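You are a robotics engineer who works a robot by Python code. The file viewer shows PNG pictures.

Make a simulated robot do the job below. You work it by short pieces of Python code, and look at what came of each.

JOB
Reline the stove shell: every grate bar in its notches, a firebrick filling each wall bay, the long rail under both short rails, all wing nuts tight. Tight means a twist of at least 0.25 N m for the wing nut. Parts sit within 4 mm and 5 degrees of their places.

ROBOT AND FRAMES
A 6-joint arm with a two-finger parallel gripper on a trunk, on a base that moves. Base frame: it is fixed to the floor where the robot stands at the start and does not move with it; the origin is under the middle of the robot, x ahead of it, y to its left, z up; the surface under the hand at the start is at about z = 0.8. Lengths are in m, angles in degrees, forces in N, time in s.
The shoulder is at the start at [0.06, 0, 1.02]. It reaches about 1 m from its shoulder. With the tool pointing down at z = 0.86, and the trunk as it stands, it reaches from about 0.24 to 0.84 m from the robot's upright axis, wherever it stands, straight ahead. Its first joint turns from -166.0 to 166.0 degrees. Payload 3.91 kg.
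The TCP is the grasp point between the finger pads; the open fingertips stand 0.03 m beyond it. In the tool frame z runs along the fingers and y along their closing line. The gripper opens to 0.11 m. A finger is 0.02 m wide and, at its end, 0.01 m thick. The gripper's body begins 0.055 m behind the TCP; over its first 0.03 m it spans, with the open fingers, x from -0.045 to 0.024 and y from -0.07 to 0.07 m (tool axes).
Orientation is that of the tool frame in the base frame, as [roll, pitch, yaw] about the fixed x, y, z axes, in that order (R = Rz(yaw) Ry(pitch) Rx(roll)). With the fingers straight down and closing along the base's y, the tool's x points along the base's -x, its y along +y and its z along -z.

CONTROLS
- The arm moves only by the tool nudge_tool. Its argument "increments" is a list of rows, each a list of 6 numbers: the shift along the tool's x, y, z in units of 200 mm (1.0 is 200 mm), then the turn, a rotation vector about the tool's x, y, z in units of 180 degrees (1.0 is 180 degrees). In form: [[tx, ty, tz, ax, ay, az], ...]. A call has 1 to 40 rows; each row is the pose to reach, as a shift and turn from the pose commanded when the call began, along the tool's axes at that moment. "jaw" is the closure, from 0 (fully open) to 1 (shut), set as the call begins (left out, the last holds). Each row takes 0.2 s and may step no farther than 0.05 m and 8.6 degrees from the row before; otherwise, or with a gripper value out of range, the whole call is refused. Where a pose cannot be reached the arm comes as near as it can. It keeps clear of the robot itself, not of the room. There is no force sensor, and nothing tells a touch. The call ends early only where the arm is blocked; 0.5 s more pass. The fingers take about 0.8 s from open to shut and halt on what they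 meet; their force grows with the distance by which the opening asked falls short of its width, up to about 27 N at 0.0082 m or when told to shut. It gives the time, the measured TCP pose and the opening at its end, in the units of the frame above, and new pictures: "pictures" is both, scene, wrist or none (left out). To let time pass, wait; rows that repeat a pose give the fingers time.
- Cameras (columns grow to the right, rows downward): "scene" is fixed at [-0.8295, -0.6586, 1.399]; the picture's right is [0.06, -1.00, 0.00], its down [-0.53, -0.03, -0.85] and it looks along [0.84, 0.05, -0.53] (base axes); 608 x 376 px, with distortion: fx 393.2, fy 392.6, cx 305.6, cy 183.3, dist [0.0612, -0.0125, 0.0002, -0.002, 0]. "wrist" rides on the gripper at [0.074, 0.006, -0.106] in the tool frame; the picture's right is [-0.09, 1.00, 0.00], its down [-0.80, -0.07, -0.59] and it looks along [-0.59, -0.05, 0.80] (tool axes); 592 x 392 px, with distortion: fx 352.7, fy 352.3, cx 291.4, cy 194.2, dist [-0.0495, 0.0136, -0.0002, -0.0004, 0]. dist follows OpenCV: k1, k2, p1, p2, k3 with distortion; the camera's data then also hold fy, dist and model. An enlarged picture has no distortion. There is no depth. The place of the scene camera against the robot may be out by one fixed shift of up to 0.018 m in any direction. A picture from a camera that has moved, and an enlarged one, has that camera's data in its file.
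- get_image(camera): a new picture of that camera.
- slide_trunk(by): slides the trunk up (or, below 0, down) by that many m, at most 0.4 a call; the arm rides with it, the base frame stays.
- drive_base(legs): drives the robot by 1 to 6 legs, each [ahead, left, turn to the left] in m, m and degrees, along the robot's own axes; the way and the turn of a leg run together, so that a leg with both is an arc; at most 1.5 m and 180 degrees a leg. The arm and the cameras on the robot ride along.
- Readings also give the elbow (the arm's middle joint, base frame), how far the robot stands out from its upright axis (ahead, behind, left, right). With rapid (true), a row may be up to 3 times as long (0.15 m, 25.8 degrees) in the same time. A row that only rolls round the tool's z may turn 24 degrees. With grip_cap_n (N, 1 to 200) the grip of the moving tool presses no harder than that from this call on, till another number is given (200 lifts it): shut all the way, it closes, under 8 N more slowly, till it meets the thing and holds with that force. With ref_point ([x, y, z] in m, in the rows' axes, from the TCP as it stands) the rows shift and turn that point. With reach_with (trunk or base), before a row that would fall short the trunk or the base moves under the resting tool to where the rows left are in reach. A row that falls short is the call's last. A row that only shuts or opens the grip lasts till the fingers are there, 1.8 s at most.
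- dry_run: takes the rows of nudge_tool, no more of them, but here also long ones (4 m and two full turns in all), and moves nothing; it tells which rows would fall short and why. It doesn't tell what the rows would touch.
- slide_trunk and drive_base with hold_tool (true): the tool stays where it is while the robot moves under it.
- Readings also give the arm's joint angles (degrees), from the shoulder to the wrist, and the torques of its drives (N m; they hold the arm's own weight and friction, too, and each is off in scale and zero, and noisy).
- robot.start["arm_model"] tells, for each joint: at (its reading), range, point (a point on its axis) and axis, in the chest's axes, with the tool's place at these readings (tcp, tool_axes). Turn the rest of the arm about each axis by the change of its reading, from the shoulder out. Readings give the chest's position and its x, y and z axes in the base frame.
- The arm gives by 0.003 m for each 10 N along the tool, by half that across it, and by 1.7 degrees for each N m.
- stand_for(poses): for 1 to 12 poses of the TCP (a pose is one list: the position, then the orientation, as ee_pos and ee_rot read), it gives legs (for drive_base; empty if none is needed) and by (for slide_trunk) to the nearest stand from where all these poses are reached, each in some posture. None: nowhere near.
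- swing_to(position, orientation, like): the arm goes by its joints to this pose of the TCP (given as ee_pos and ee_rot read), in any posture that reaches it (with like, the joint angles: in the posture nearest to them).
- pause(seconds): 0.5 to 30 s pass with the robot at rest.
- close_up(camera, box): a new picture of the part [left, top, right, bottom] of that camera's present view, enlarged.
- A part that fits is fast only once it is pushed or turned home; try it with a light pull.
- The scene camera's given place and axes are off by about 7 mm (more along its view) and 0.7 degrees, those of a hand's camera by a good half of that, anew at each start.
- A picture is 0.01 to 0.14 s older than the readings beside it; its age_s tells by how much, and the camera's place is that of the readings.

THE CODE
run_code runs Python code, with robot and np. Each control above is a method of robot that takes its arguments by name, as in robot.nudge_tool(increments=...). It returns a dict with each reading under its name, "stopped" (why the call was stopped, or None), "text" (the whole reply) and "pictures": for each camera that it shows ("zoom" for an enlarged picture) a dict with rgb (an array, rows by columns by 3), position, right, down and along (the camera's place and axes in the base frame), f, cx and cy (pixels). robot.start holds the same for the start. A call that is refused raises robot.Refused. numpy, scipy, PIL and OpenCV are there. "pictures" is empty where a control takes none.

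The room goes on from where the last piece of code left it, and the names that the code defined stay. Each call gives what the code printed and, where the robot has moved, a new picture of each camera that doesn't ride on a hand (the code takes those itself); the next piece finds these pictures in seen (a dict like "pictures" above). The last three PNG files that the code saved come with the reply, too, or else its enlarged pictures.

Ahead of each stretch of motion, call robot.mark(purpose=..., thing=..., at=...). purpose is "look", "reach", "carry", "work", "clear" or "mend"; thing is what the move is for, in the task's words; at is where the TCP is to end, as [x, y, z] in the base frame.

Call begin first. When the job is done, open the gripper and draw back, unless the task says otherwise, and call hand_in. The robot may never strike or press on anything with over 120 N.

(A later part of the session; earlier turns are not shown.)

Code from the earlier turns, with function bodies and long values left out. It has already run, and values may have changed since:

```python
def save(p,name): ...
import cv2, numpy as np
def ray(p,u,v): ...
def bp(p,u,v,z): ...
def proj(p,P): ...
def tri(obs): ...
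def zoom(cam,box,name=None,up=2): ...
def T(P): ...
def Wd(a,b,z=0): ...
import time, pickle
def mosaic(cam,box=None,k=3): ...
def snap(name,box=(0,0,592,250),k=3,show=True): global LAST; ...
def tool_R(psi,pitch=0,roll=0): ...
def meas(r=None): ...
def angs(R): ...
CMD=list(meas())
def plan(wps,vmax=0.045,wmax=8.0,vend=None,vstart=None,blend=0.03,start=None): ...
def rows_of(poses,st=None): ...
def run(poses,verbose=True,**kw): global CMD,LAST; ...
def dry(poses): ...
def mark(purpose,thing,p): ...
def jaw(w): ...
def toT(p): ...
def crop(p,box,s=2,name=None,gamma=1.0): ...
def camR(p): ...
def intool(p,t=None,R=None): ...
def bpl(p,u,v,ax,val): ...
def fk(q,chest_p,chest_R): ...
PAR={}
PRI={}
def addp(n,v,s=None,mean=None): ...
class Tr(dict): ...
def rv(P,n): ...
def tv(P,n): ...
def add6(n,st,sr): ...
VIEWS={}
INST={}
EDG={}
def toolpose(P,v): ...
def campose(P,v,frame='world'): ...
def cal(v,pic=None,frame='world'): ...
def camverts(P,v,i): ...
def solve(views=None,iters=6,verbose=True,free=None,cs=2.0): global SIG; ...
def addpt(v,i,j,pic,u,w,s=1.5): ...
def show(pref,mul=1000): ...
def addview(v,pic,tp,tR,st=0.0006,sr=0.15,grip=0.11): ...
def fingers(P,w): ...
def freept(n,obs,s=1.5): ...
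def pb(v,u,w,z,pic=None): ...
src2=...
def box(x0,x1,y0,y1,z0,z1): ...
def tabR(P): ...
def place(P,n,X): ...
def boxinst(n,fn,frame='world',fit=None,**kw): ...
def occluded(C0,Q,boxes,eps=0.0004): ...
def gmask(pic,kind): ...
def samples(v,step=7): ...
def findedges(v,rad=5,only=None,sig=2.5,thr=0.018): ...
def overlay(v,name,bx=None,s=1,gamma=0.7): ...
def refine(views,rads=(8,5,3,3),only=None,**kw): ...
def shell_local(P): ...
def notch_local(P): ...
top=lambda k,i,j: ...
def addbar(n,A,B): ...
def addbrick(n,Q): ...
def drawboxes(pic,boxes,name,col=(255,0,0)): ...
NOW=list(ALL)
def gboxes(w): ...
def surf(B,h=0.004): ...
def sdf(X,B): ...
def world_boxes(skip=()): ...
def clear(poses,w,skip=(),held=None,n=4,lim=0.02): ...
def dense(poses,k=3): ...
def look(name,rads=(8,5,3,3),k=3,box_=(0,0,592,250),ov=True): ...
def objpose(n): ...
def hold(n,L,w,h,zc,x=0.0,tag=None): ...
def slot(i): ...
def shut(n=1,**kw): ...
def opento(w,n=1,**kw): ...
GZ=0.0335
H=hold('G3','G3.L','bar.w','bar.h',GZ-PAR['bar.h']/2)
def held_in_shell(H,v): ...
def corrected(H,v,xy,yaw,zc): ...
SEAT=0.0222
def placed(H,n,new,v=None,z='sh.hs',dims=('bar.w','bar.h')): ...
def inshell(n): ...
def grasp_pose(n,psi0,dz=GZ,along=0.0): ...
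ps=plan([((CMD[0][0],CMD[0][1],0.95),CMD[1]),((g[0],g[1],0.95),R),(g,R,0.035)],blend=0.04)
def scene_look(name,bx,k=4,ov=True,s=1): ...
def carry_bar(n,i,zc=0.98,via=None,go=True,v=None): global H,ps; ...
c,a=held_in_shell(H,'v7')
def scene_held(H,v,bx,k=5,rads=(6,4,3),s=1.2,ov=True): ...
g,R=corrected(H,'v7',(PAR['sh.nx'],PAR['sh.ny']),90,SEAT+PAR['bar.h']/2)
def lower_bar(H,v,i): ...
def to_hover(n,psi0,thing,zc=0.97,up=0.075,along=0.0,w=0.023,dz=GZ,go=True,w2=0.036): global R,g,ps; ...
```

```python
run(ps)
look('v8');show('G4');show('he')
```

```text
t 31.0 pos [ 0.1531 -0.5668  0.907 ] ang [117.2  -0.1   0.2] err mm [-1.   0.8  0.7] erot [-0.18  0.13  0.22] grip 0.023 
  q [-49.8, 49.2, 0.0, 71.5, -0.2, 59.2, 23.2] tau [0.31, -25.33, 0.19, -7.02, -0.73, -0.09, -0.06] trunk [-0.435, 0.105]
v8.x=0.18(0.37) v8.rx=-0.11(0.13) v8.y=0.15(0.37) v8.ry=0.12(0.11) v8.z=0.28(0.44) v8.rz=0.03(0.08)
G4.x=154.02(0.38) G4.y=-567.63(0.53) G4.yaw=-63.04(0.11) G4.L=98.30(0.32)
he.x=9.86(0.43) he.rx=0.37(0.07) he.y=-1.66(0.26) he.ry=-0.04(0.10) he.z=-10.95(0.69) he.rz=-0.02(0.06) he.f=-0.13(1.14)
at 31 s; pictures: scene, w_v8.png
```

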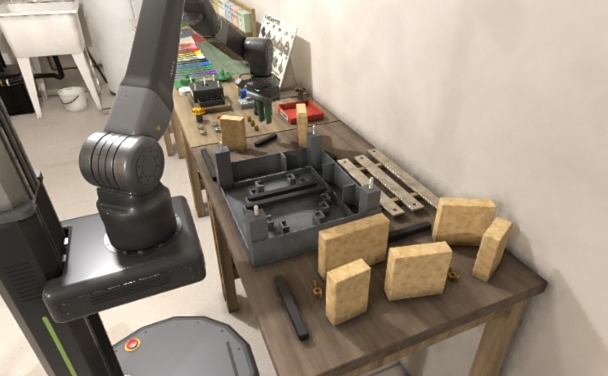

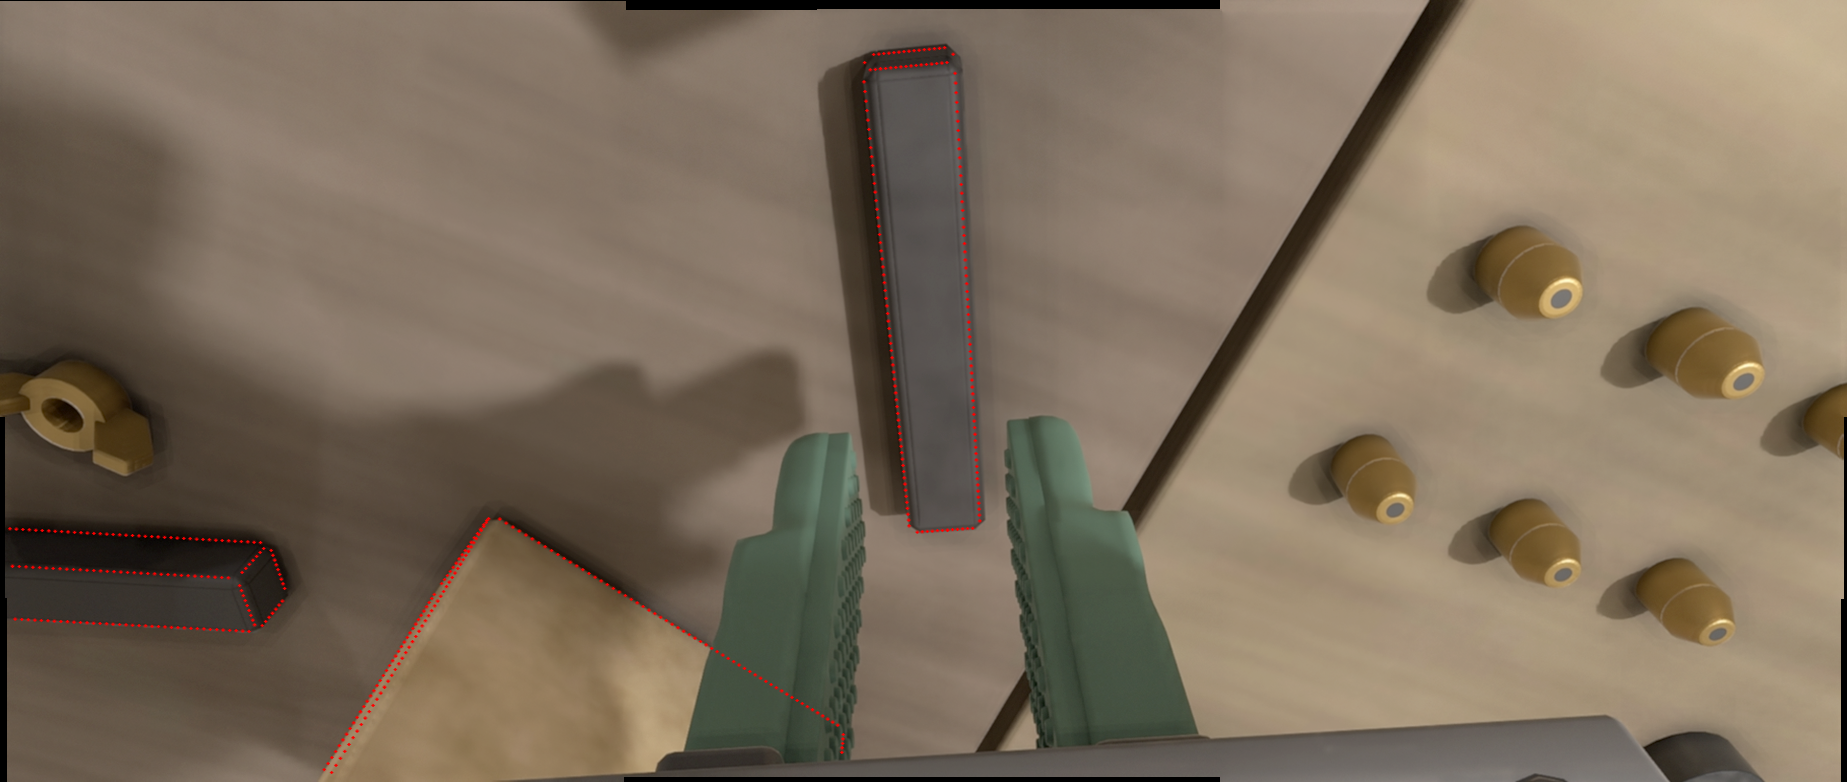

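```python
boxinst('fbox',lambda P,w:np.vstack([box(-.0105,.0105,s*(w['grip']/2-.0002),s*(w['grip']/2+t),z0,z1) for s in(-1,1) for t,z0,z1 in((.0105,.004,.0305),(.015,-.05,.006))]),frame='tool',perview=True,fit=lambda k,i,j:False)
NOW.append('fbox')
def take(n,psi0,v,w=0.034,dz=GZ,along=0.0,vm=0.03):
    g,R=grasp_pose(n,psi0,dz,along)
    run(plan([(g,R)],vmax=vm),jaw=jaw(w));shut()
take('G4',117,'v8')
carry_bar('G4',3,0.985)
look('v9');scene_held(H,'v9',(225,140,346,215))
corrected(H,'v9',(PAR['sh.nx']+3*PAR['sh.pitch'],PAR['sh.ny']),90,SEAT+PAR['bar.h']/2);
```

```text
t 32.2 pos [ 0.1537 -0.5681  0.8324] ang [117.1   0.1   0.2] err mm [-0.3 -0.4  0.8] erot [-0.    0.22  0.14] grip 0.0343 
  q [-49.9, 56.0, 0.0, 72.9, -0.3, 51.2, 23.3] tau [-1.86, -26.44, -0.22, -5.89, -0.28, -0.25, 0.09] trunk [-0.435, 0.105]
t 33.1 pos [ 0.1551 -0.5674  0.8318] ang [117.2   0.1   0.4] err mm [1.1 0.2 0.2] erot [-0.09  0.4   0.24] grip 0.0176 
  q [-49.9, 56.1, 0.0, 72.7, -0.3, 51.5, 23.4] tau [-0.12, -26.15, -0.15, -5.7, -0.47, 0.03, 0.0] trunk [-0.435, 0.105]
clear: [(('held', 'notch'), np.float64(9.3), 44)]
t 36.4 pos [-0.1443 -0.5008  0.8724] ang [90.5  0.3  0. ] err mm [-1.5 -0.   1. ] erot [0.3  0.   0.12] grip 0.0176 
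  q [-26.3, 34.3, 0.0, 111.3, 0.3, 34.5, 26.0] tau [0.07, -17.83, -0.12, -3.59, -0.59, 0.07, 0.05] trunk [-0.435, 0.105]
v9.x=-0.23(0.24) v9.rx=0.01(0.12) v9.y=0.45(0.27) v9.ry=-0.00(0.09) v9.z=0.49(0.28) v9.rz=-0.05(0.06)
HG4.x=0.05(0.17) HG4.y=-0.27(0.11) HG4.z=24.71(0.35) HG4.rx=-0.06(0.55) HG4.ry=-0.16(0.38) HG4.rz=-0.25(0.16)
correction mm [  0.56  -0.54 -18.87] yaw -0.2 held ang [90.2   0.03 -0.13]
at 36 s; pictures: scene, w_v9.png, s_sv9.png
```

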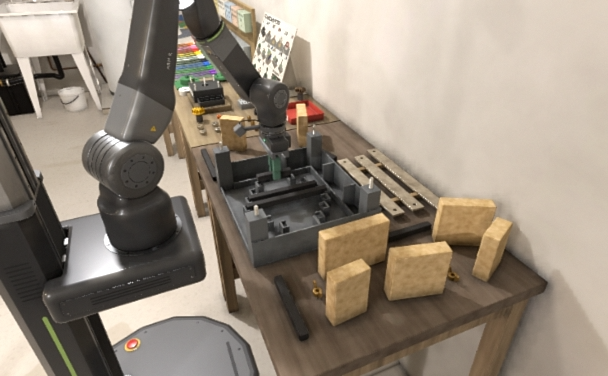

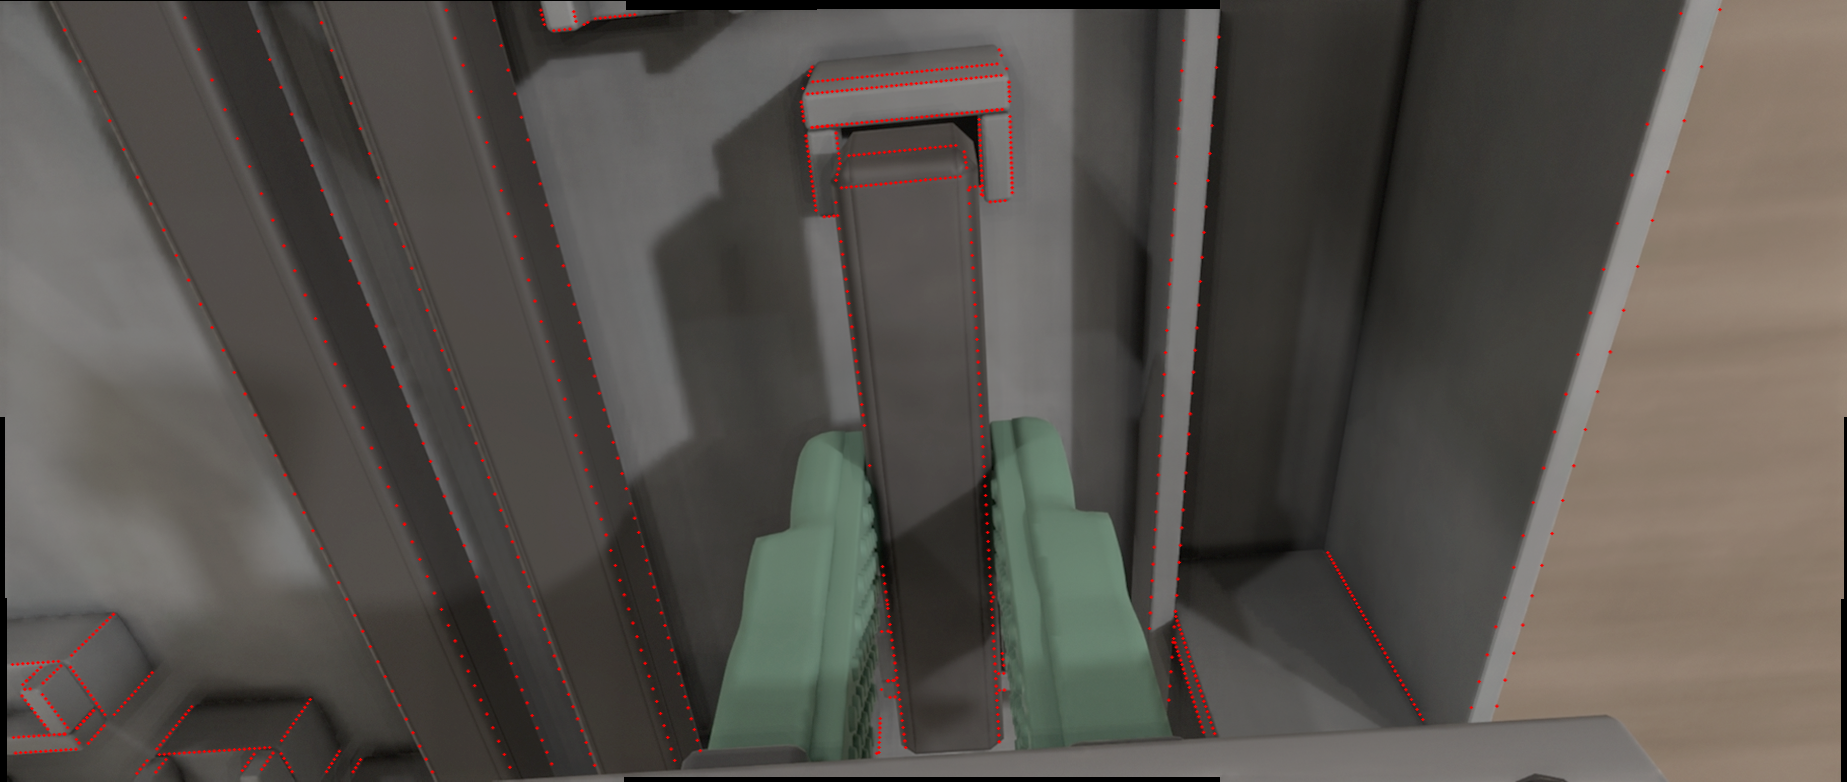

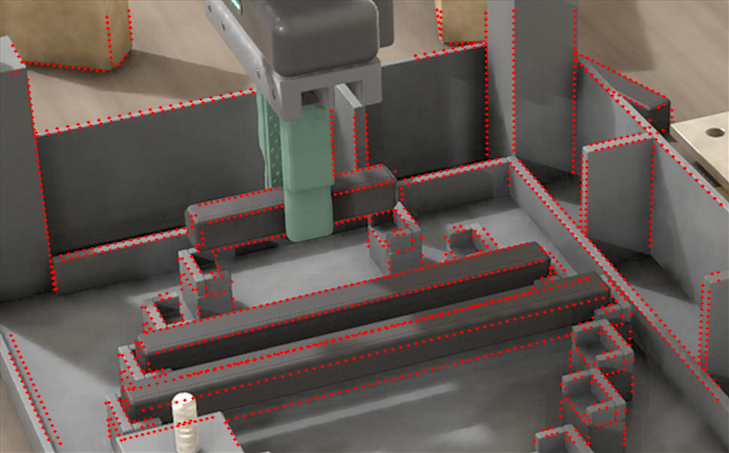

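```python
SG=np.array([[sx,sy,sz] for sx in(1,-1) for sy in(1,-1) for sz in(1,-1)],float)
def rounding(i):
    I=INST[i]
    if 'r' in I: return I['r']
    if I.get('nb')==1:
        k=i.lstrip('WH')
        if k[0] in 'GP': return 0.002
        if k[0] in 'BQ': return 0.002
    return 0
def camverts(P,v,i):
    I=INST[i];X=I['fn'](P,VIEWS[v]) if I.get('perview') else I['fn'](P)
    r=rounding(i)
    if r:
        A=np.stack([X[4]-X[0],X[2]-X[0],X[1]-X[0]]);A=A/np.linalg.norm(A,axis=1)[:,None];X=X+r*SG@A
    t,R,fs=campose(P,v,I['frame']);C=(X-t)@R;C[:,:2]*=fs;return C
def samples(v,step=7):
    w=VIEWS[v];pic=w['pic'];f=pic['f'];c=np.array([pic['cx'],pic['cy']])
    if 'mask' not in w: w['mask']=gmask(pic,w['kind'])
    CV={i:camverts(PAR,v,i) for i in w['inst']};bx={}
    for i in w['inst']:
        X=CV[i];r=rounding(i)
        if r:
            A=np.stack([X[4]-X[0],X[2]-X[0],X[1]-X[0]]);A=A/np.linalg.norm(A,axis=1)[:,None];X=X-r*SG@A
        bx[i]=[X[8*k:8*k+8] for k in range(INST[i].get('nb',0))]
    out={}
    for i in w['inst']:
        X=CV[i];S=[];r=rounding(i)
        for a,b in INST[i]['edges']:
            if min(X[a,2],X[b,2])<0.02: continue
            pa=X[a,:2]/X[a,2]*f+c;pb_=X[b,:2]/X[b,2]*f+c;L=np.linalg.norm(pb_-pa)
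            nn=np.array([-(pb_-pa)[1],(pb_-pa)[0]])/max(L,1e-6)
            if r:
                N=np.cross(X[a],X[b]);d=np.delete(X,[a,b],0)@N
                if d.min()<0<d.max(): continue
                m=(X[a]+X[b])/2;m2=m+(X.mean(0)-m)*.01
                if (m2[:2]/m2[2]-m[:2]/m[2])@nn>0: nn=-nn
            if INST[i].get('poly'): t=np.array([.5])
            else:
                if L<10: continue
                n=int(min(max(1,(L-8)/step),60));m=min(5/L,.3);t=m+(np.arange(n)+.5)/n*(1-2*m)
            S+=[[a,b,tt,nn[0],nn[1]] for tt in t]
        if not S: continue
        S=np.array(S);Q=X[S[:,0].astype(int)]*(1-S[:,2:3])+X[S[:,1].astype(int)]*S[:,2:3]
        xy=Q[:,:2]/Q[:,2:3];off=r/Q[:,2]*np.sqrt(1+(xy*S[:,3:5]).sum(1)**2)*f
        uv=xy*f+c+off[:,None]*S[:,3:5];h,wd=w['mask'].shape
        ok=(uv[:,0]>0)&(uv[:,0]<wd-1)&(uv[:,1]>0)&(uv[:,1]<h-1)
        ok[ok]=~w['mask'][uv[ok,1].astype(int),uv[ok,0].astype(int)]
        Q2=np.column_stack([(uv-c)/f,np.ones(len(uv))])*Q[:,2:3]
        if ok.any(): ok[ok]=~occluded(np.zeros(3),Q2[ok],[B for j in bx if not(r and j==i) for B in bx[j]],INST[i].get('eps',0.0004))
        out[i]=(S[ok],uv[ok],Q[ok,2],off[ok])
    return out
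import re
s_=src2[src2.index('def findedges'):src2.index('def refine')]
s_=s_.replace('for i,(S,uv,z) in samples(v).items()','for i,(S,uv,z,off) in samples(v).items()').replace('q=(uv+d[:,None]*n-c)/f','q=(uv+(d-off)[:,None]*n-c)/f').replace('for i,(S,uv,z) in samples(v,step=5)','for i,(S,uv,z,off) in samples(v,step=5)')
exec(s_)
PAR['bar.w']=PAR['bar.h']=.018;PRI['bar.w']=PRI['bar.h']=(.018,.0005);PAR['br.t']=.030;PAR['br.h']=.113
for n in('HG3','HG7','HG4'): PAR[n+'.z']=GZ-.009;PRI[n+'.z']=(GZ-.009,.001)
for v in VIEWS:
    if VIEWS[v]['kind']=='wrist' and 'fbox' not in VIEWS[v]['inst']: VIEWS[v]['inst'].append('fbox')
ONLY={v:[i for (u,i) in EDG if u==v] for v in VIEWS if VIEWS[v]['kind']=='scene' and v!='sc0'}
EDG.clear()
def refine_all(rads=(6,4,3,3)):
    for n,rad in enumerate(rads):
        for v in VIEWS: findedges(v,rad,ONLY.get(v) if (v=='sc0' or VIEWS[v]['kind']=='wrist' or v in ONLY) else [i for (u,i) in EDG if u==v])
        solve(iters=2,verbose=(n==len(rads)-1))
t0=time.time();refine_all();print(time.time()-t0)
for p in('he','tab','sh','bar','br','G','B','H','P','v'):show(p)
overlay('v9','a.png',(600,0,1300,782),1.3)
corrected(H,'v9',(PAR['sh.nx']+3*PAR['sh.pitch'],PAR['sh.ny']),90,SEAT+PAR['bar.h']/2);
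```

```text
median px {'v3': (0.35, 1525), 'v2': (0.32, 1992), 'sc0': (0.24, 1992), 'v1': (0.33, 1191), 'v0': (0.16, 323), 'v4': (0.4, 764), 'v5': (0.73, 967), 'v6': (0.81, 254), 's1': (0.79, 93), 'v7': (0.72, 1088), 'sv7': (0.46, 89), 'v8': (0.34, 292), 'v9': (0.62, 692), 'sv9': (0.41, 34)}
12.728146314620972
he.x=10.10(0.41) he.rx=0.36(0.07) he.y=-1.68(0.25) he.ry=-0.02(0.10) he.z=-11.65(0.60) he.rz=-0.02(0.06) he.f=-0.30(1.16)
tab.z=798.54(0.64) tab.rx=-0.15(0.09) tab.ry=0.08(0.06)
sh.x=-241.55(0.28) sh.y=-509.85(2.71) sh.yaw=0.37(0.06) sh.px0=143.51(0.20) sh.px1=178.13(0.23) sh.py0=118.48(2.68) sh.py1=157.13(2.68) sh.pyb0=121.62(2.68) sh.pyb1=156.08(2.69) sh.hp=124.79(0.31) sh.hw=69.77(0.17) sh.wx0=178.36(0.18) sh.wx1=182.17(0.18) sh.wy0=156.16(2.68) sh.wy1=156.08(2.68) sh.hk=23.88(0.16) sh.kx0=138.42(0.15) sh.kx1=143.33(0.15) sh.ky0=116.12(2.68) sh.ky1=121.24(2.68) sh.fy0=151.31(2.68) sh.fy1=155.26(2.69) sh.hf=4.04(10.00) sh.dR=-1.39(2.68) sh.dL=-39.48(2.67) sh.dB1=-61.61(0.20) sh.dB2=61.44(0.22) sh.td=2.73(0.06) sh.pitch=32.96(0.04) sh.nx=-0.01(0.06) sh.ny=8.63(2.67) sh.L0=51.34(0.07) sh.L1=78.78(0.10) sh.L2=98.69(0.13) sh.L3=113.69(0.18) sh.nw=10.06(0.04) sh.nt=4.39(0.04) sh.nd=12.33(0.06) sh.hs=21.95(0.15) sh.hn=30.95(0.16)
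bar.w=17.92(0.06) bar.h=17.08(0.18)
br.t=31.04(0.16) br.h=113.22(0.24)
G1.x=-557.51(0.79) G1.y=-387.45(0.66) G1.yaw=179.10(0.17) G1.L=153.58(1.25) G2.x=63.91(3.02) G2.y=-352.21(0.68) G2.yaw=-179.77(0.50) G2.L=193.82(5.78) G3.x=62.09(0.30) G3.y=-530.52(0.53) G3.yaw=-88.89(0.09) G3.L=192.88(0.61) G7.x=-2.52(0.27) G7.y=-523.40(0.68) G7.yaw=-93.23(0.09) G7.L=223.34(1.02) G4.x=153.47(0.38) G4.y=-567.49(0.50) G4.yaw=-63.00(0.12) G4.L=99.49(0.37) G6.x=-21.36(0.63) G6.y=-712.03(0.60) G6.yaw=18.04(0.40) G6.L=98.51(1.11) G5.x=-460.48(0.52) G5.y=-713.12(1.19) G5.yaw=-89.86(0.30) G5.L=153.87(1.98)
B1.x=-503.43(0.45) B1.y=-552.55(0.65) B1.yaw=-88.62(0.15) B1.L=151.56(0.42) B2.x=-609.95(0.52) B2.y=-482.18(0.71) B2.yaw=-84.63(0.32) B2.L=75.38(0.33) B3.x=-614.76(0.55) B3.y=-631.87(0.76) B3.yaw=-102.99(0.20) B3.L=113.23(0.40) B4.x=-526.99(0.64) B4.y=-820.52(0.87) B4.yaw=-117.00(0.62) B4.L=113.82(0.62) B5.x=-622.42(0.71) B5.y=-812.10(1.01) B5.yaw=-64.57(0.39) B5.L=75.41(1.28) B6.x=151.07(0.38) B6.y=-455.88(0.49) B6.yaw=53.45(0.27) B6.L=75.02(0.38) B7.x=122.44(0.41) B7.y=-690.74(0.58) B7.yaw=-18.16(0.21) B7.L=113.59(0.34)
HG3.x=-0.00(1.00) HG3.y=-0.02(0.16) HG3.z=24.69(0.90) HG3.rx=-0.01(0.57) HG3.ry=-0.03(0.56) HG3.rz=0.06(0.16) HG7.x=0.34(0.84) HG7.y=-0.01(0.16) HG7.z=25.13(0.57) HG7.rx=0.05(0.57) HG7.ry=0.07(0.24) HG7.rz=0.08(0.16) HG4.x=0.01(0.39) HG4.y=-0.03(0.14) HG4.z=23.98(0.59) HG4.rx=-0.03(0.57) HG4.ry=-0.04(0.45) HG4.rz=0.03(0.15)
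P3.x=-208.24(0.29) P3.y=-501.61(1.19) P3.yaw=90.67(0.13) P3.dz=-0.21(0.24) P7.x=-241.46(0.95) P7.y=-500.87(3.00) P7.yaw=90.10(0.19) P7.dz=1.79(1.53)
v1.x=-0.04(0.49) v1.rx=-0.08(0.08) v1.y=0.07(0.50) v1.ry=-0.12(0.07) v1.z=0.12(0.48) v1.rz=0.03(0.06) v2.x=-0.36(0.33) v2.rx=-0.26(0.07) v2.y=-0.37(0.40) v2.ry=0.04(0.06) v2.z=0.16(0.34) v2.rz=0.11(0.05) v3.x=0.28(0.34) v3.rx=0.19(0.07) v3.y=0.53(0.40) v3.ry=-0.06(0.07) v3.z=0.15(0.36) v3.rz=-0.12(0.05) v0.x=0.74(0.71) v0.rx=0.01(0.12) v0.y=-0.80(0.69) v0.ry=-0.03(0.13) v0.z=-0.43(0.68) v0.rz=-0.09(0.08) v4.x=-0.42(0.29) v4.rx=0.10(0.08) v4.y=0.11(0.29) v4.ry=0.09(0.08) v4.z=0.10(0.29) v4.rz=0.07(0.05) v5.x=0.59(0.25) v5.rx=0.07(0.08) v5.y=0.40(0.28) v5.ry=-0.09(0.07) v5.z=0.21(0.27) v5.rz=-0.10(0.05) v6.x=0.34(0.27) v6.rx=0.11(0.12) v6.y=0.30(0.30) v6.ry=0.08(0.08) v6.z=-0.46(0.29) v6.rz=0.08(0.06) v7.x=0.30(0.27) v7.rx=-0.10(0.08) v7.y=-1.02(0.29) v7.ry=-0.01(0.07) v7.z=-0.81(0.28) v7.rz=-0.05(0.05) v8.x=-0.60(0.37) v8.rx=-0.05(0.13) v8.y=-0.49(0.39) v8.ry=0.09(0.12) v8.z=-0.01(0.45) v8.rz=0.08(0.09) v9.x=-0.23(0.24) v9.rx=0.01(0.12) v9.y=0.58(0.27) v9.ry=-0.01(0.09) v9.z=0.58(0.29) v9.rz=-0.09(0.06)
correction mm [  0.44  -0.32 -18.96] yaw 0.11 held ang [89.89  0.12 -0.12]
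at 36 s; pictures: a.png
```

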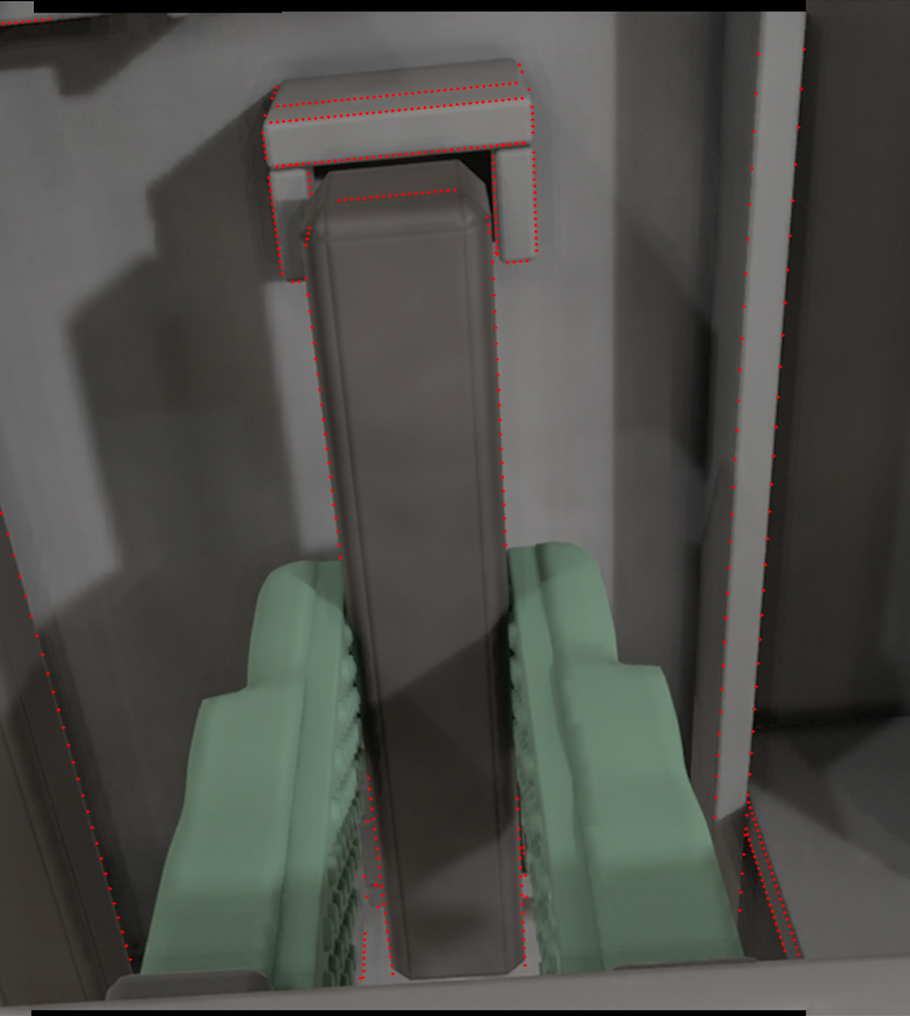

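```python
def finish_bar(n,v,i):
    lower_bar(H,v,i)
    mark('clear','grate bar',CMD[0]+[0,0,0.1])
    opento(0.023);placed(H,n,'P'+n[1])
finish_bar('G4','v9',3)
to_hover('G2',180,'grate bar',zc=1.0,up=0.165,go=False)
print(len(ps));dry(ps)
```

```text
correction mm [  0.44  -0.32 -19.96] yaw 0.11 held ang [89.89  0.12 -0.12]
t 37.6 pos [-0.1427 -0.5007  0.853 ] ang [90.5 -0.5  0.1] err mm [-0.3  0.4  1.6] erot [-0.5   0.1   0.01] grip 0.0177 
  q [-26.6, 37.1, 0.0, 111.9, -0.6, 30.5, 27.1] tau [-0.45, -15.8, -0.19, -2.11, 0.07, 0.66, -0.05] trunk [-0.435, 0.105]
t 39.1 pos [-0.1425 -0.5006  0.8525] ang [90.5 -0.1 -0.1] err mm [-0.   0.5  1.1] erot [-0.1  -0.1   0.01] grip 0.0226 
  q [-26.5, 37.4, 0.0, 111.7, 0.2, 30.8, 26.3] tau [0.23, -16.87, 0.07, -2.88, -0.45, -0.01, 0.05] trunk [-0.435, 0.105]
clear: [(('tip+', 'P4'), np.float64(2.5), 2), (('tip-', 'P4'), np.float64(2.5), 0), (('fing-', 'P4'), np.float64(15.1), 0), (('fing+', 'P4'), np.float64(15.1), 0), (('tip+', 'shell'), np.float64(18.2), 0)]
clear: [(('camera', 'shell'), np.float64(19.2), 7)]
17
every row is in reach
at 39 s; pictures: scene
```

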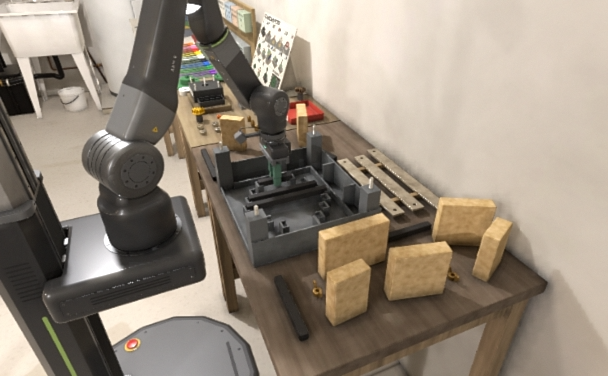

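```python
ZA=zoom('scene',[240,155,320,205],'a.png')
m=snap('v10',box=(150,0,450,250),k=3)
```

```text
at 39 s; pictures: a.png, w_v10.png
```

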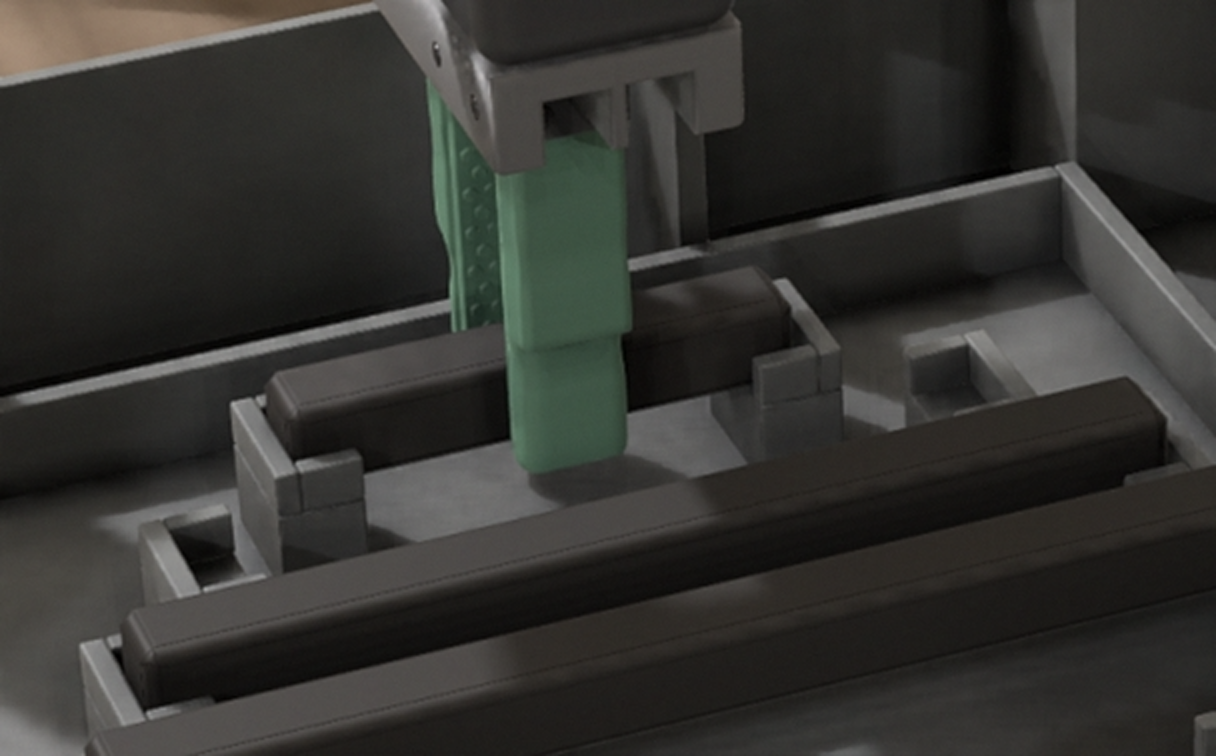

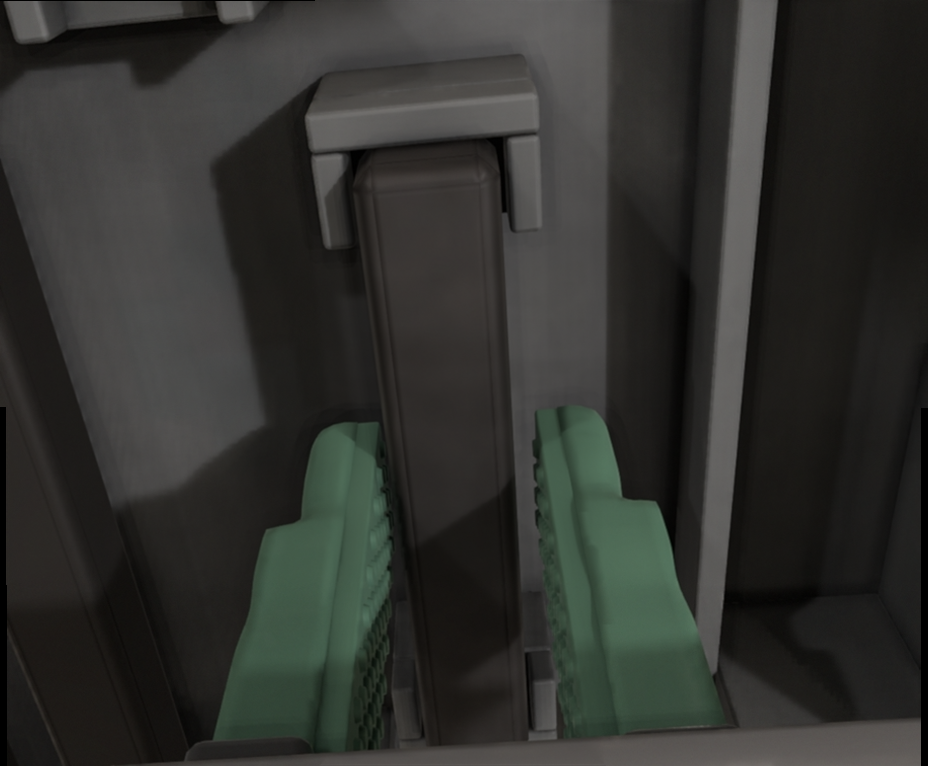

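```python
def lower_bar(H,v,i):
    g,R=corrected(H,v,(PAR['sh.nx']+i*PAR['sh.pitch'],PAR['sh.ny']),90,SEAT+PAR['bar.h']/2)
    g[2]=slot(i)[0][2]+GZ-0.0003-0.5*PAR[v+'.z'];print('z',g[2])
    run(plan([(g+[0,0,0.013],R,0.008),(g,R,0.005)],blend=0.002))
    p,_=meas()
    if p[2]-g[2]>0.005: raise RuntimeError('not seated')
run(ps)
look('v11',rads=(14,8,5,3));show('G2');show('he')
```

```text
t 43.0 pos [ 0.0636 -0.3515  0.9959] ang [-179.5    0.1    0. ] err mm [-0.3  0.7 -0.2] erot [-0.    0.1   0.27] grip 0.0226 
  q [-66.4, 19.4, 0.0, 104.1, 0.0, 56.5, -23.7] tau [-0.23, -12.62, -0.02, -6.56, -0.76, 0.1, 0.06] trunk [-0.435, 0.105]
v11.x=0.40(0.49) v11.rx=0.06(0.11) v11.y=0.20(0.43) v11.ry=-0.06(0.12) v11.z=-0.33(0.45) v11.rz=0.11(0.12)
G2.x=63.85(1.91) G2.y=-352.28(0.44) G2.yaw=-179.87(0.18) G2.L=193.70(3.77)
he.x=10.03(0.37) he.rx=0.34(0.06) he.y=-1.77(0.24) he.ry=-0.04(0.09) he.z=-11.49(0.56) he.rz=-0.04(0.06) he.f=0.08(1.14)
at 43 s; pictures: scene, w_v11.png
```

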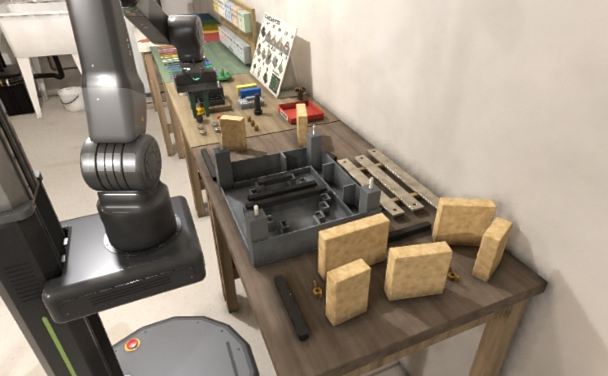

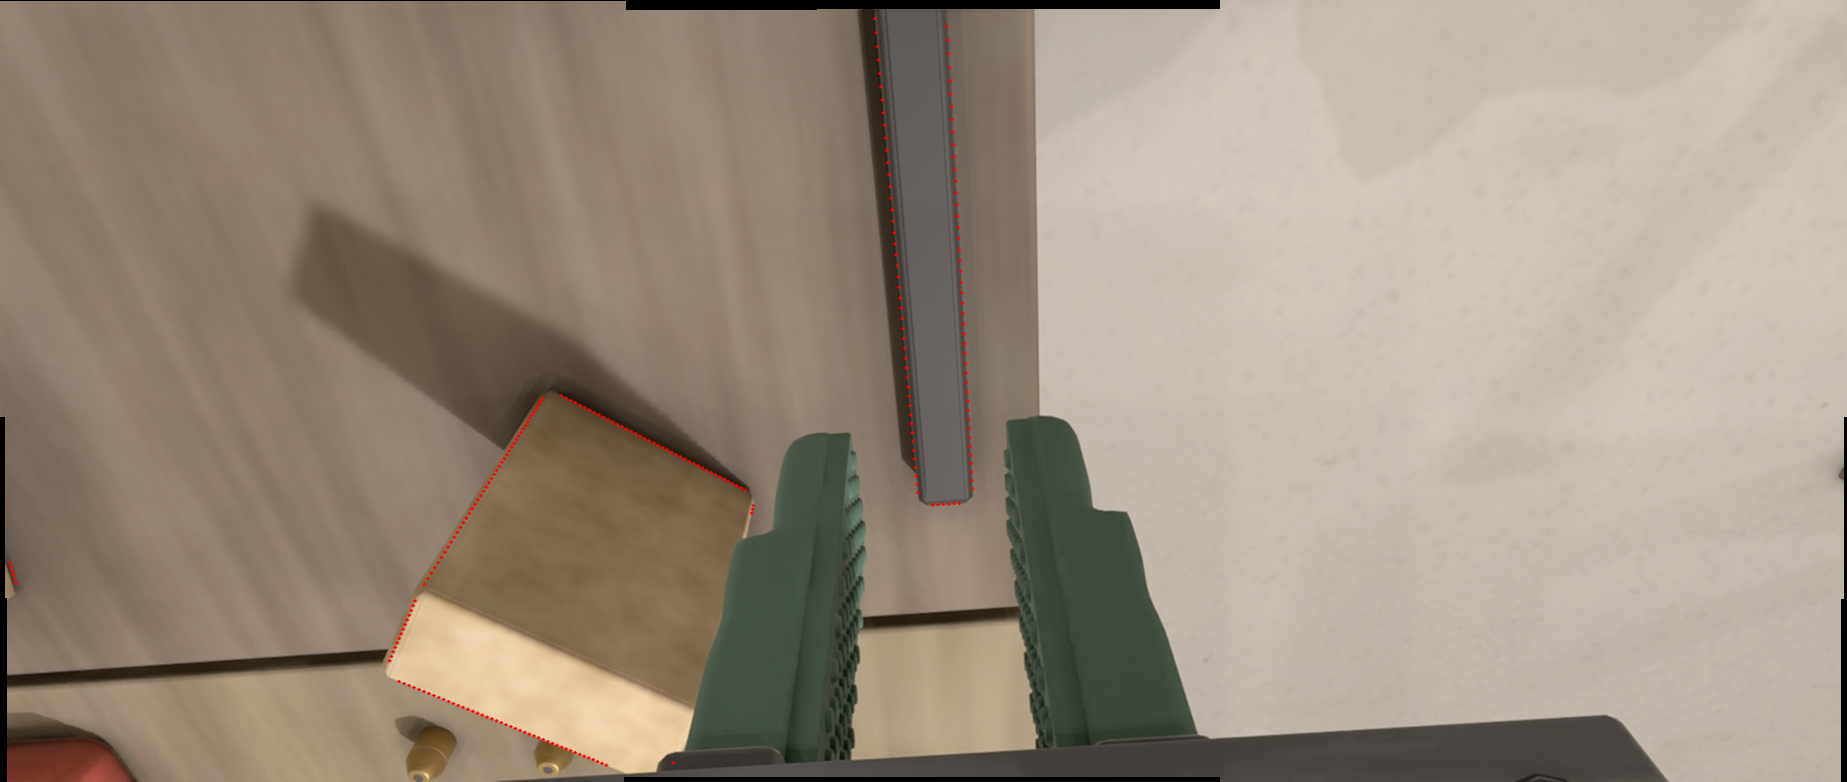

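```python
PRI['G2.L']=(0.1932,.0004);solve(iters=2,verbose=False);show('G2')
take('G2',180,'v11',vm=0.04)
carry_bar('G2',-1,1.015,go=False)
```

```text
G2.x=64.08(0.79) G2.y=-352.28(0.44) G2.yaw=-179.87(0.19) G2.L=193.20(0.40)
t 44.6 pos [ 0.0646 -0.3511  0.8315] ang [-179.6    0.2    0. ] err mm [0.5 1.2 0.5] erot [-0.    0.2   0.27] grip 0.0335 
  q [-66.5, 40.8, 0.0, 111.1, -0.1, 28.2, -23.3] tau [0.42, -18.49, -0.15, -2.77, -0.42, -0.07, 0.02] trunk [-0.435, 0.105]
t 45.4 pos [ 0.0653 -0.3499  0.8329] ang [-179.6    0.2    0. ] err mm [1.3 2.4 1.9] erot [-0.    0.2   0.27] grip 0.0177 
  q [-66.6, 40.7, 0.0, 111.1, -0.2, 28.4, -23.3] tau [0.02, -17.73, -0.04, -2.7, -0.43, 0.01, 0.03] trunk [-0.435, 0.105]
clear: [(('tip+', 'P7'), np.float64(6.2), 59), (('held', 'notch'), np.float64(8.8), 59), (('held', 'P7'), np.float64(14.7), 59)]
at 45 s; pictures: scene
```

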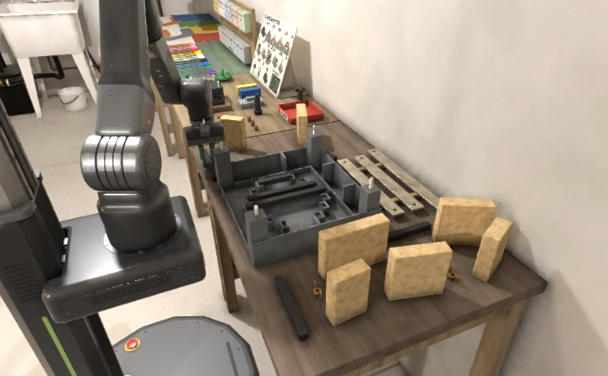

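```python
run(ps)
look('v12');scene_held(H,'v12',(230,155,351,230))
corrected(H,'v12',(PAR['sh.nx']-PAR['sh.pitch'],PAR['sh.ny']),90,SEAT+PAR['bar.h']/2);
```

```text
t 49.8 pos [-0.2748 -0.5025  0.8721] ang [90.6  0.   0.2] err mm [-0.2 -0.9  0.4] erot [-0.    0.2   0.22] grip 0.0177 
  q [-6.1, 33.5, 0.0, 113.5, -0.4, 33.0, 6.2] tau [0.47, -18.13, 0.06, -3.81, -0.62, 0.09, 0.0] trunk [-0.435, 0.105]
v12.x=0.07(0.26) v12.rx=-0.03(0.08) v12.y=-0.56(0.27) v12.ry=0.13(0.07) v12.z=0.34(0.26) v12.rz=0.09(0.05)
HG2.x=0.03(0.90) HG2.y=-0.01(0.12) HG2.z=25.09(0.28) HG2.rx=0.05(0.57) HG2.ry=-0.14(0.27) HG2.rz=0.04(0.15)
correction mm [  0.01   0.7  -18.06] yaw -0.08 held ang [90.08 -0.03  0.13]
at 50 s; pictures: scene, w_v12.png, s_sv12.png
```

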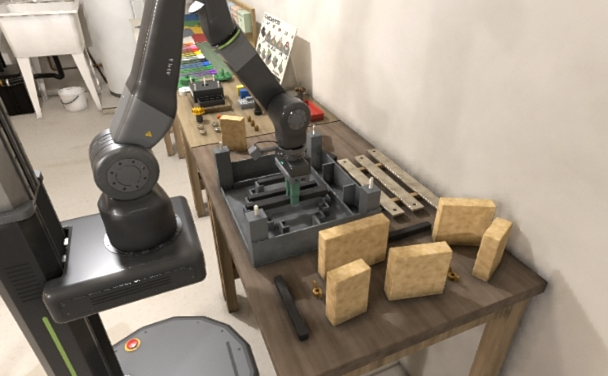

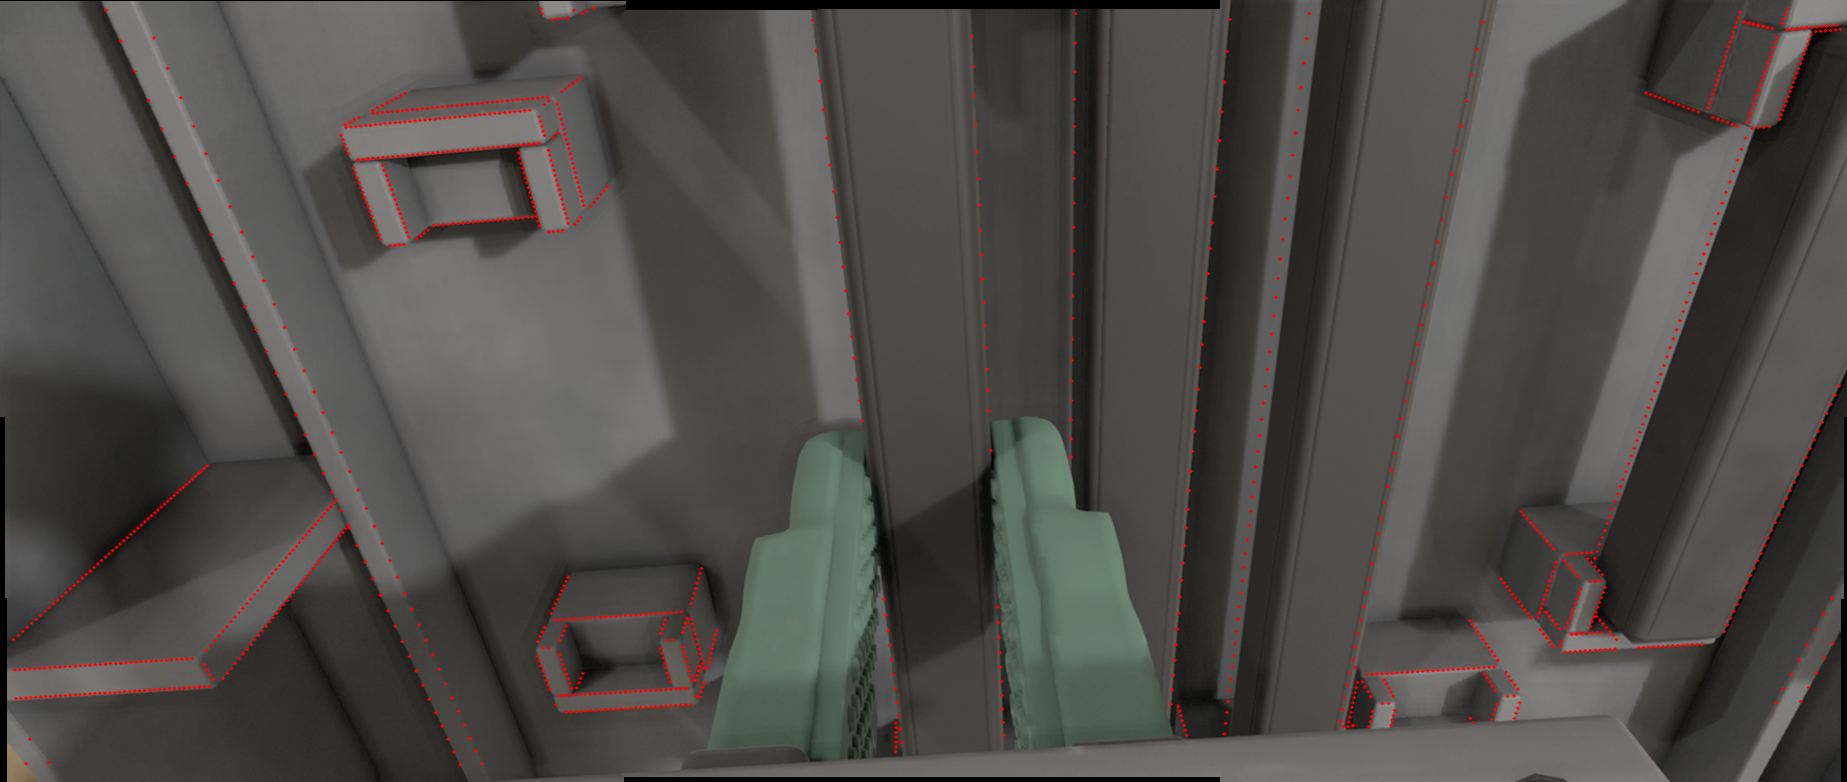

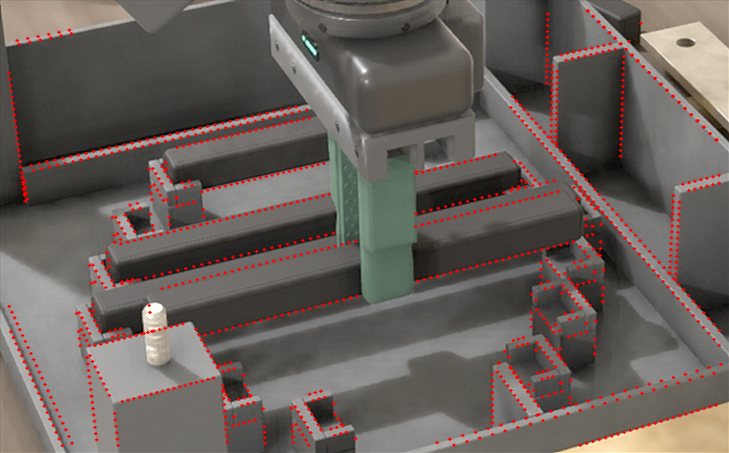

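```python
def wire_held(H,v,bx,name='a.png'):
    z=zoom('scene',bx);p,R=toolpose(PAR,v);z['rgb']=(255*(z['rgb']/255.)**.7).astype(np.uint8)
    drawboxes(cal('sc0',z),[INST[H]['fn'](PAR)@R.T+p],name)
wire_held(H,'v12',[240,170,340,232])
```

```text
at 50 s; pictures: a.png
```

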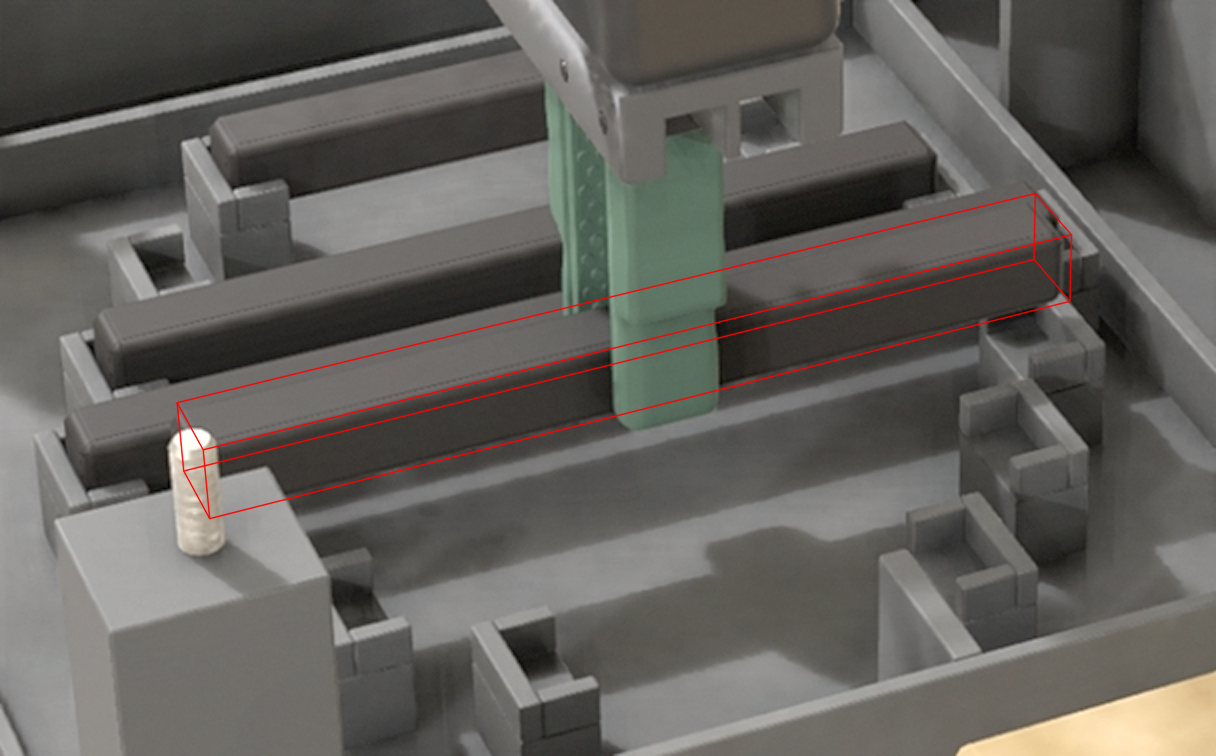

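```python
PAR[H+'.x']+=0.0013;PRI[H+'.x']=(PAR[H+'.x'],.0004)
finish_bar('G2','v12',-1)
ZA=zoom('scene',[240,170,340,232],'a.png')
to_hover('G6',198,'grate bar',zc=1.01,up=0.12,along=-0.012,go=False)
print(len(ps));dry(ps)
for al in(0,-0.008,-0.016,-0.024):
    g_,R_=grasp_pose('G6',198,GZ,al);clear([(g_+[0,0,z],R_) for z in np.linspace(.12,0,13)],0.034,skip=('table','G6'),lim=.03)
```

```text
correction mm [  0.02  -0.6  -18.06] yaw -0.08 held ang [90.08 -0.03  0.13]
z 0.8531210718081431
t 50.8 pos [-0.2749 -0.5024  0.8541] ang [90.6  0.2  0.3] err mm [-0.3 -0.3  1. ] erot [0.2 0.3 0.3] grip 0.0177 
  q [-6.2, 36.2, 0.0, 113.9, -0.4, 30.1, 6.4] tau [1.03, -16.61, 0.52, -2.77, -0.52, -0.65, -0.02] trunk [-0.435, 0.105]
t 51.6 pos [-0.2748 -0.5021  0.853 ] ang [90.6  0.2  0.3] err mm [-0.3  0.  -0.1] erot [0.2 0.3 0.3] grip 0.0228 
  q [-6.2, 36.3, 0.0, 113.8, -0.3, 30.0, 6.3] tau [0.2, -15.66, -0.18, -2.65, -0.48, -0.05, 0.03] trunk [-0.435, 0.105]
clear: [(('tip+', 'P2'), np.float64(2.5), 0), (('tip+', 'P7'), np.float64(2.5), 0), (('tip-', 'P2'), np.float64(2.6), 0), (('fing+', 'P7'), np.float64(15.3), 0), (('fing-', 'P2'), np.float64(17.1), 0), (('fing+', 'P2'), np.float64(17.1), 0)]
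clear: [(('body', 'shell'), np.float64(11.2), 5)]
20
every row is in reach
clear: [(('body', 'shell'), np.float64(1.9), 12), (('body', 'stud'), np.float64(20.4), 10), (('flange', 'shell'), np.float64(25.8), 12), (('car+', 'shell'), np.float64(27.3), 12), (('fing+', 'shell'), np.float64(27.5), 12)]
clear: [(('body', 'shell'), np.float64(7.4), 11), (('body', 'stud'), np.float64(24.1), 10), (('flange', 'shell'), np.float64(25.8), 12)]
clear: [(('body', 'shell'), np.float64(15.0), 11), (('flange', 'shell'), np.float64(26.1), 12), (('back', 'B7'), np.float64(27.4), 12), (('body', 'stud'), np.float64(29.5), 10)]
clear: [(('back', 'B7'), np.float64(19.4), 12), (('body', 'shell'), np.float64(22.6), 11), (('flange', 'shell'), np.float64(28.5), 12)]
at 52 s; pictures: scene, a.png
```

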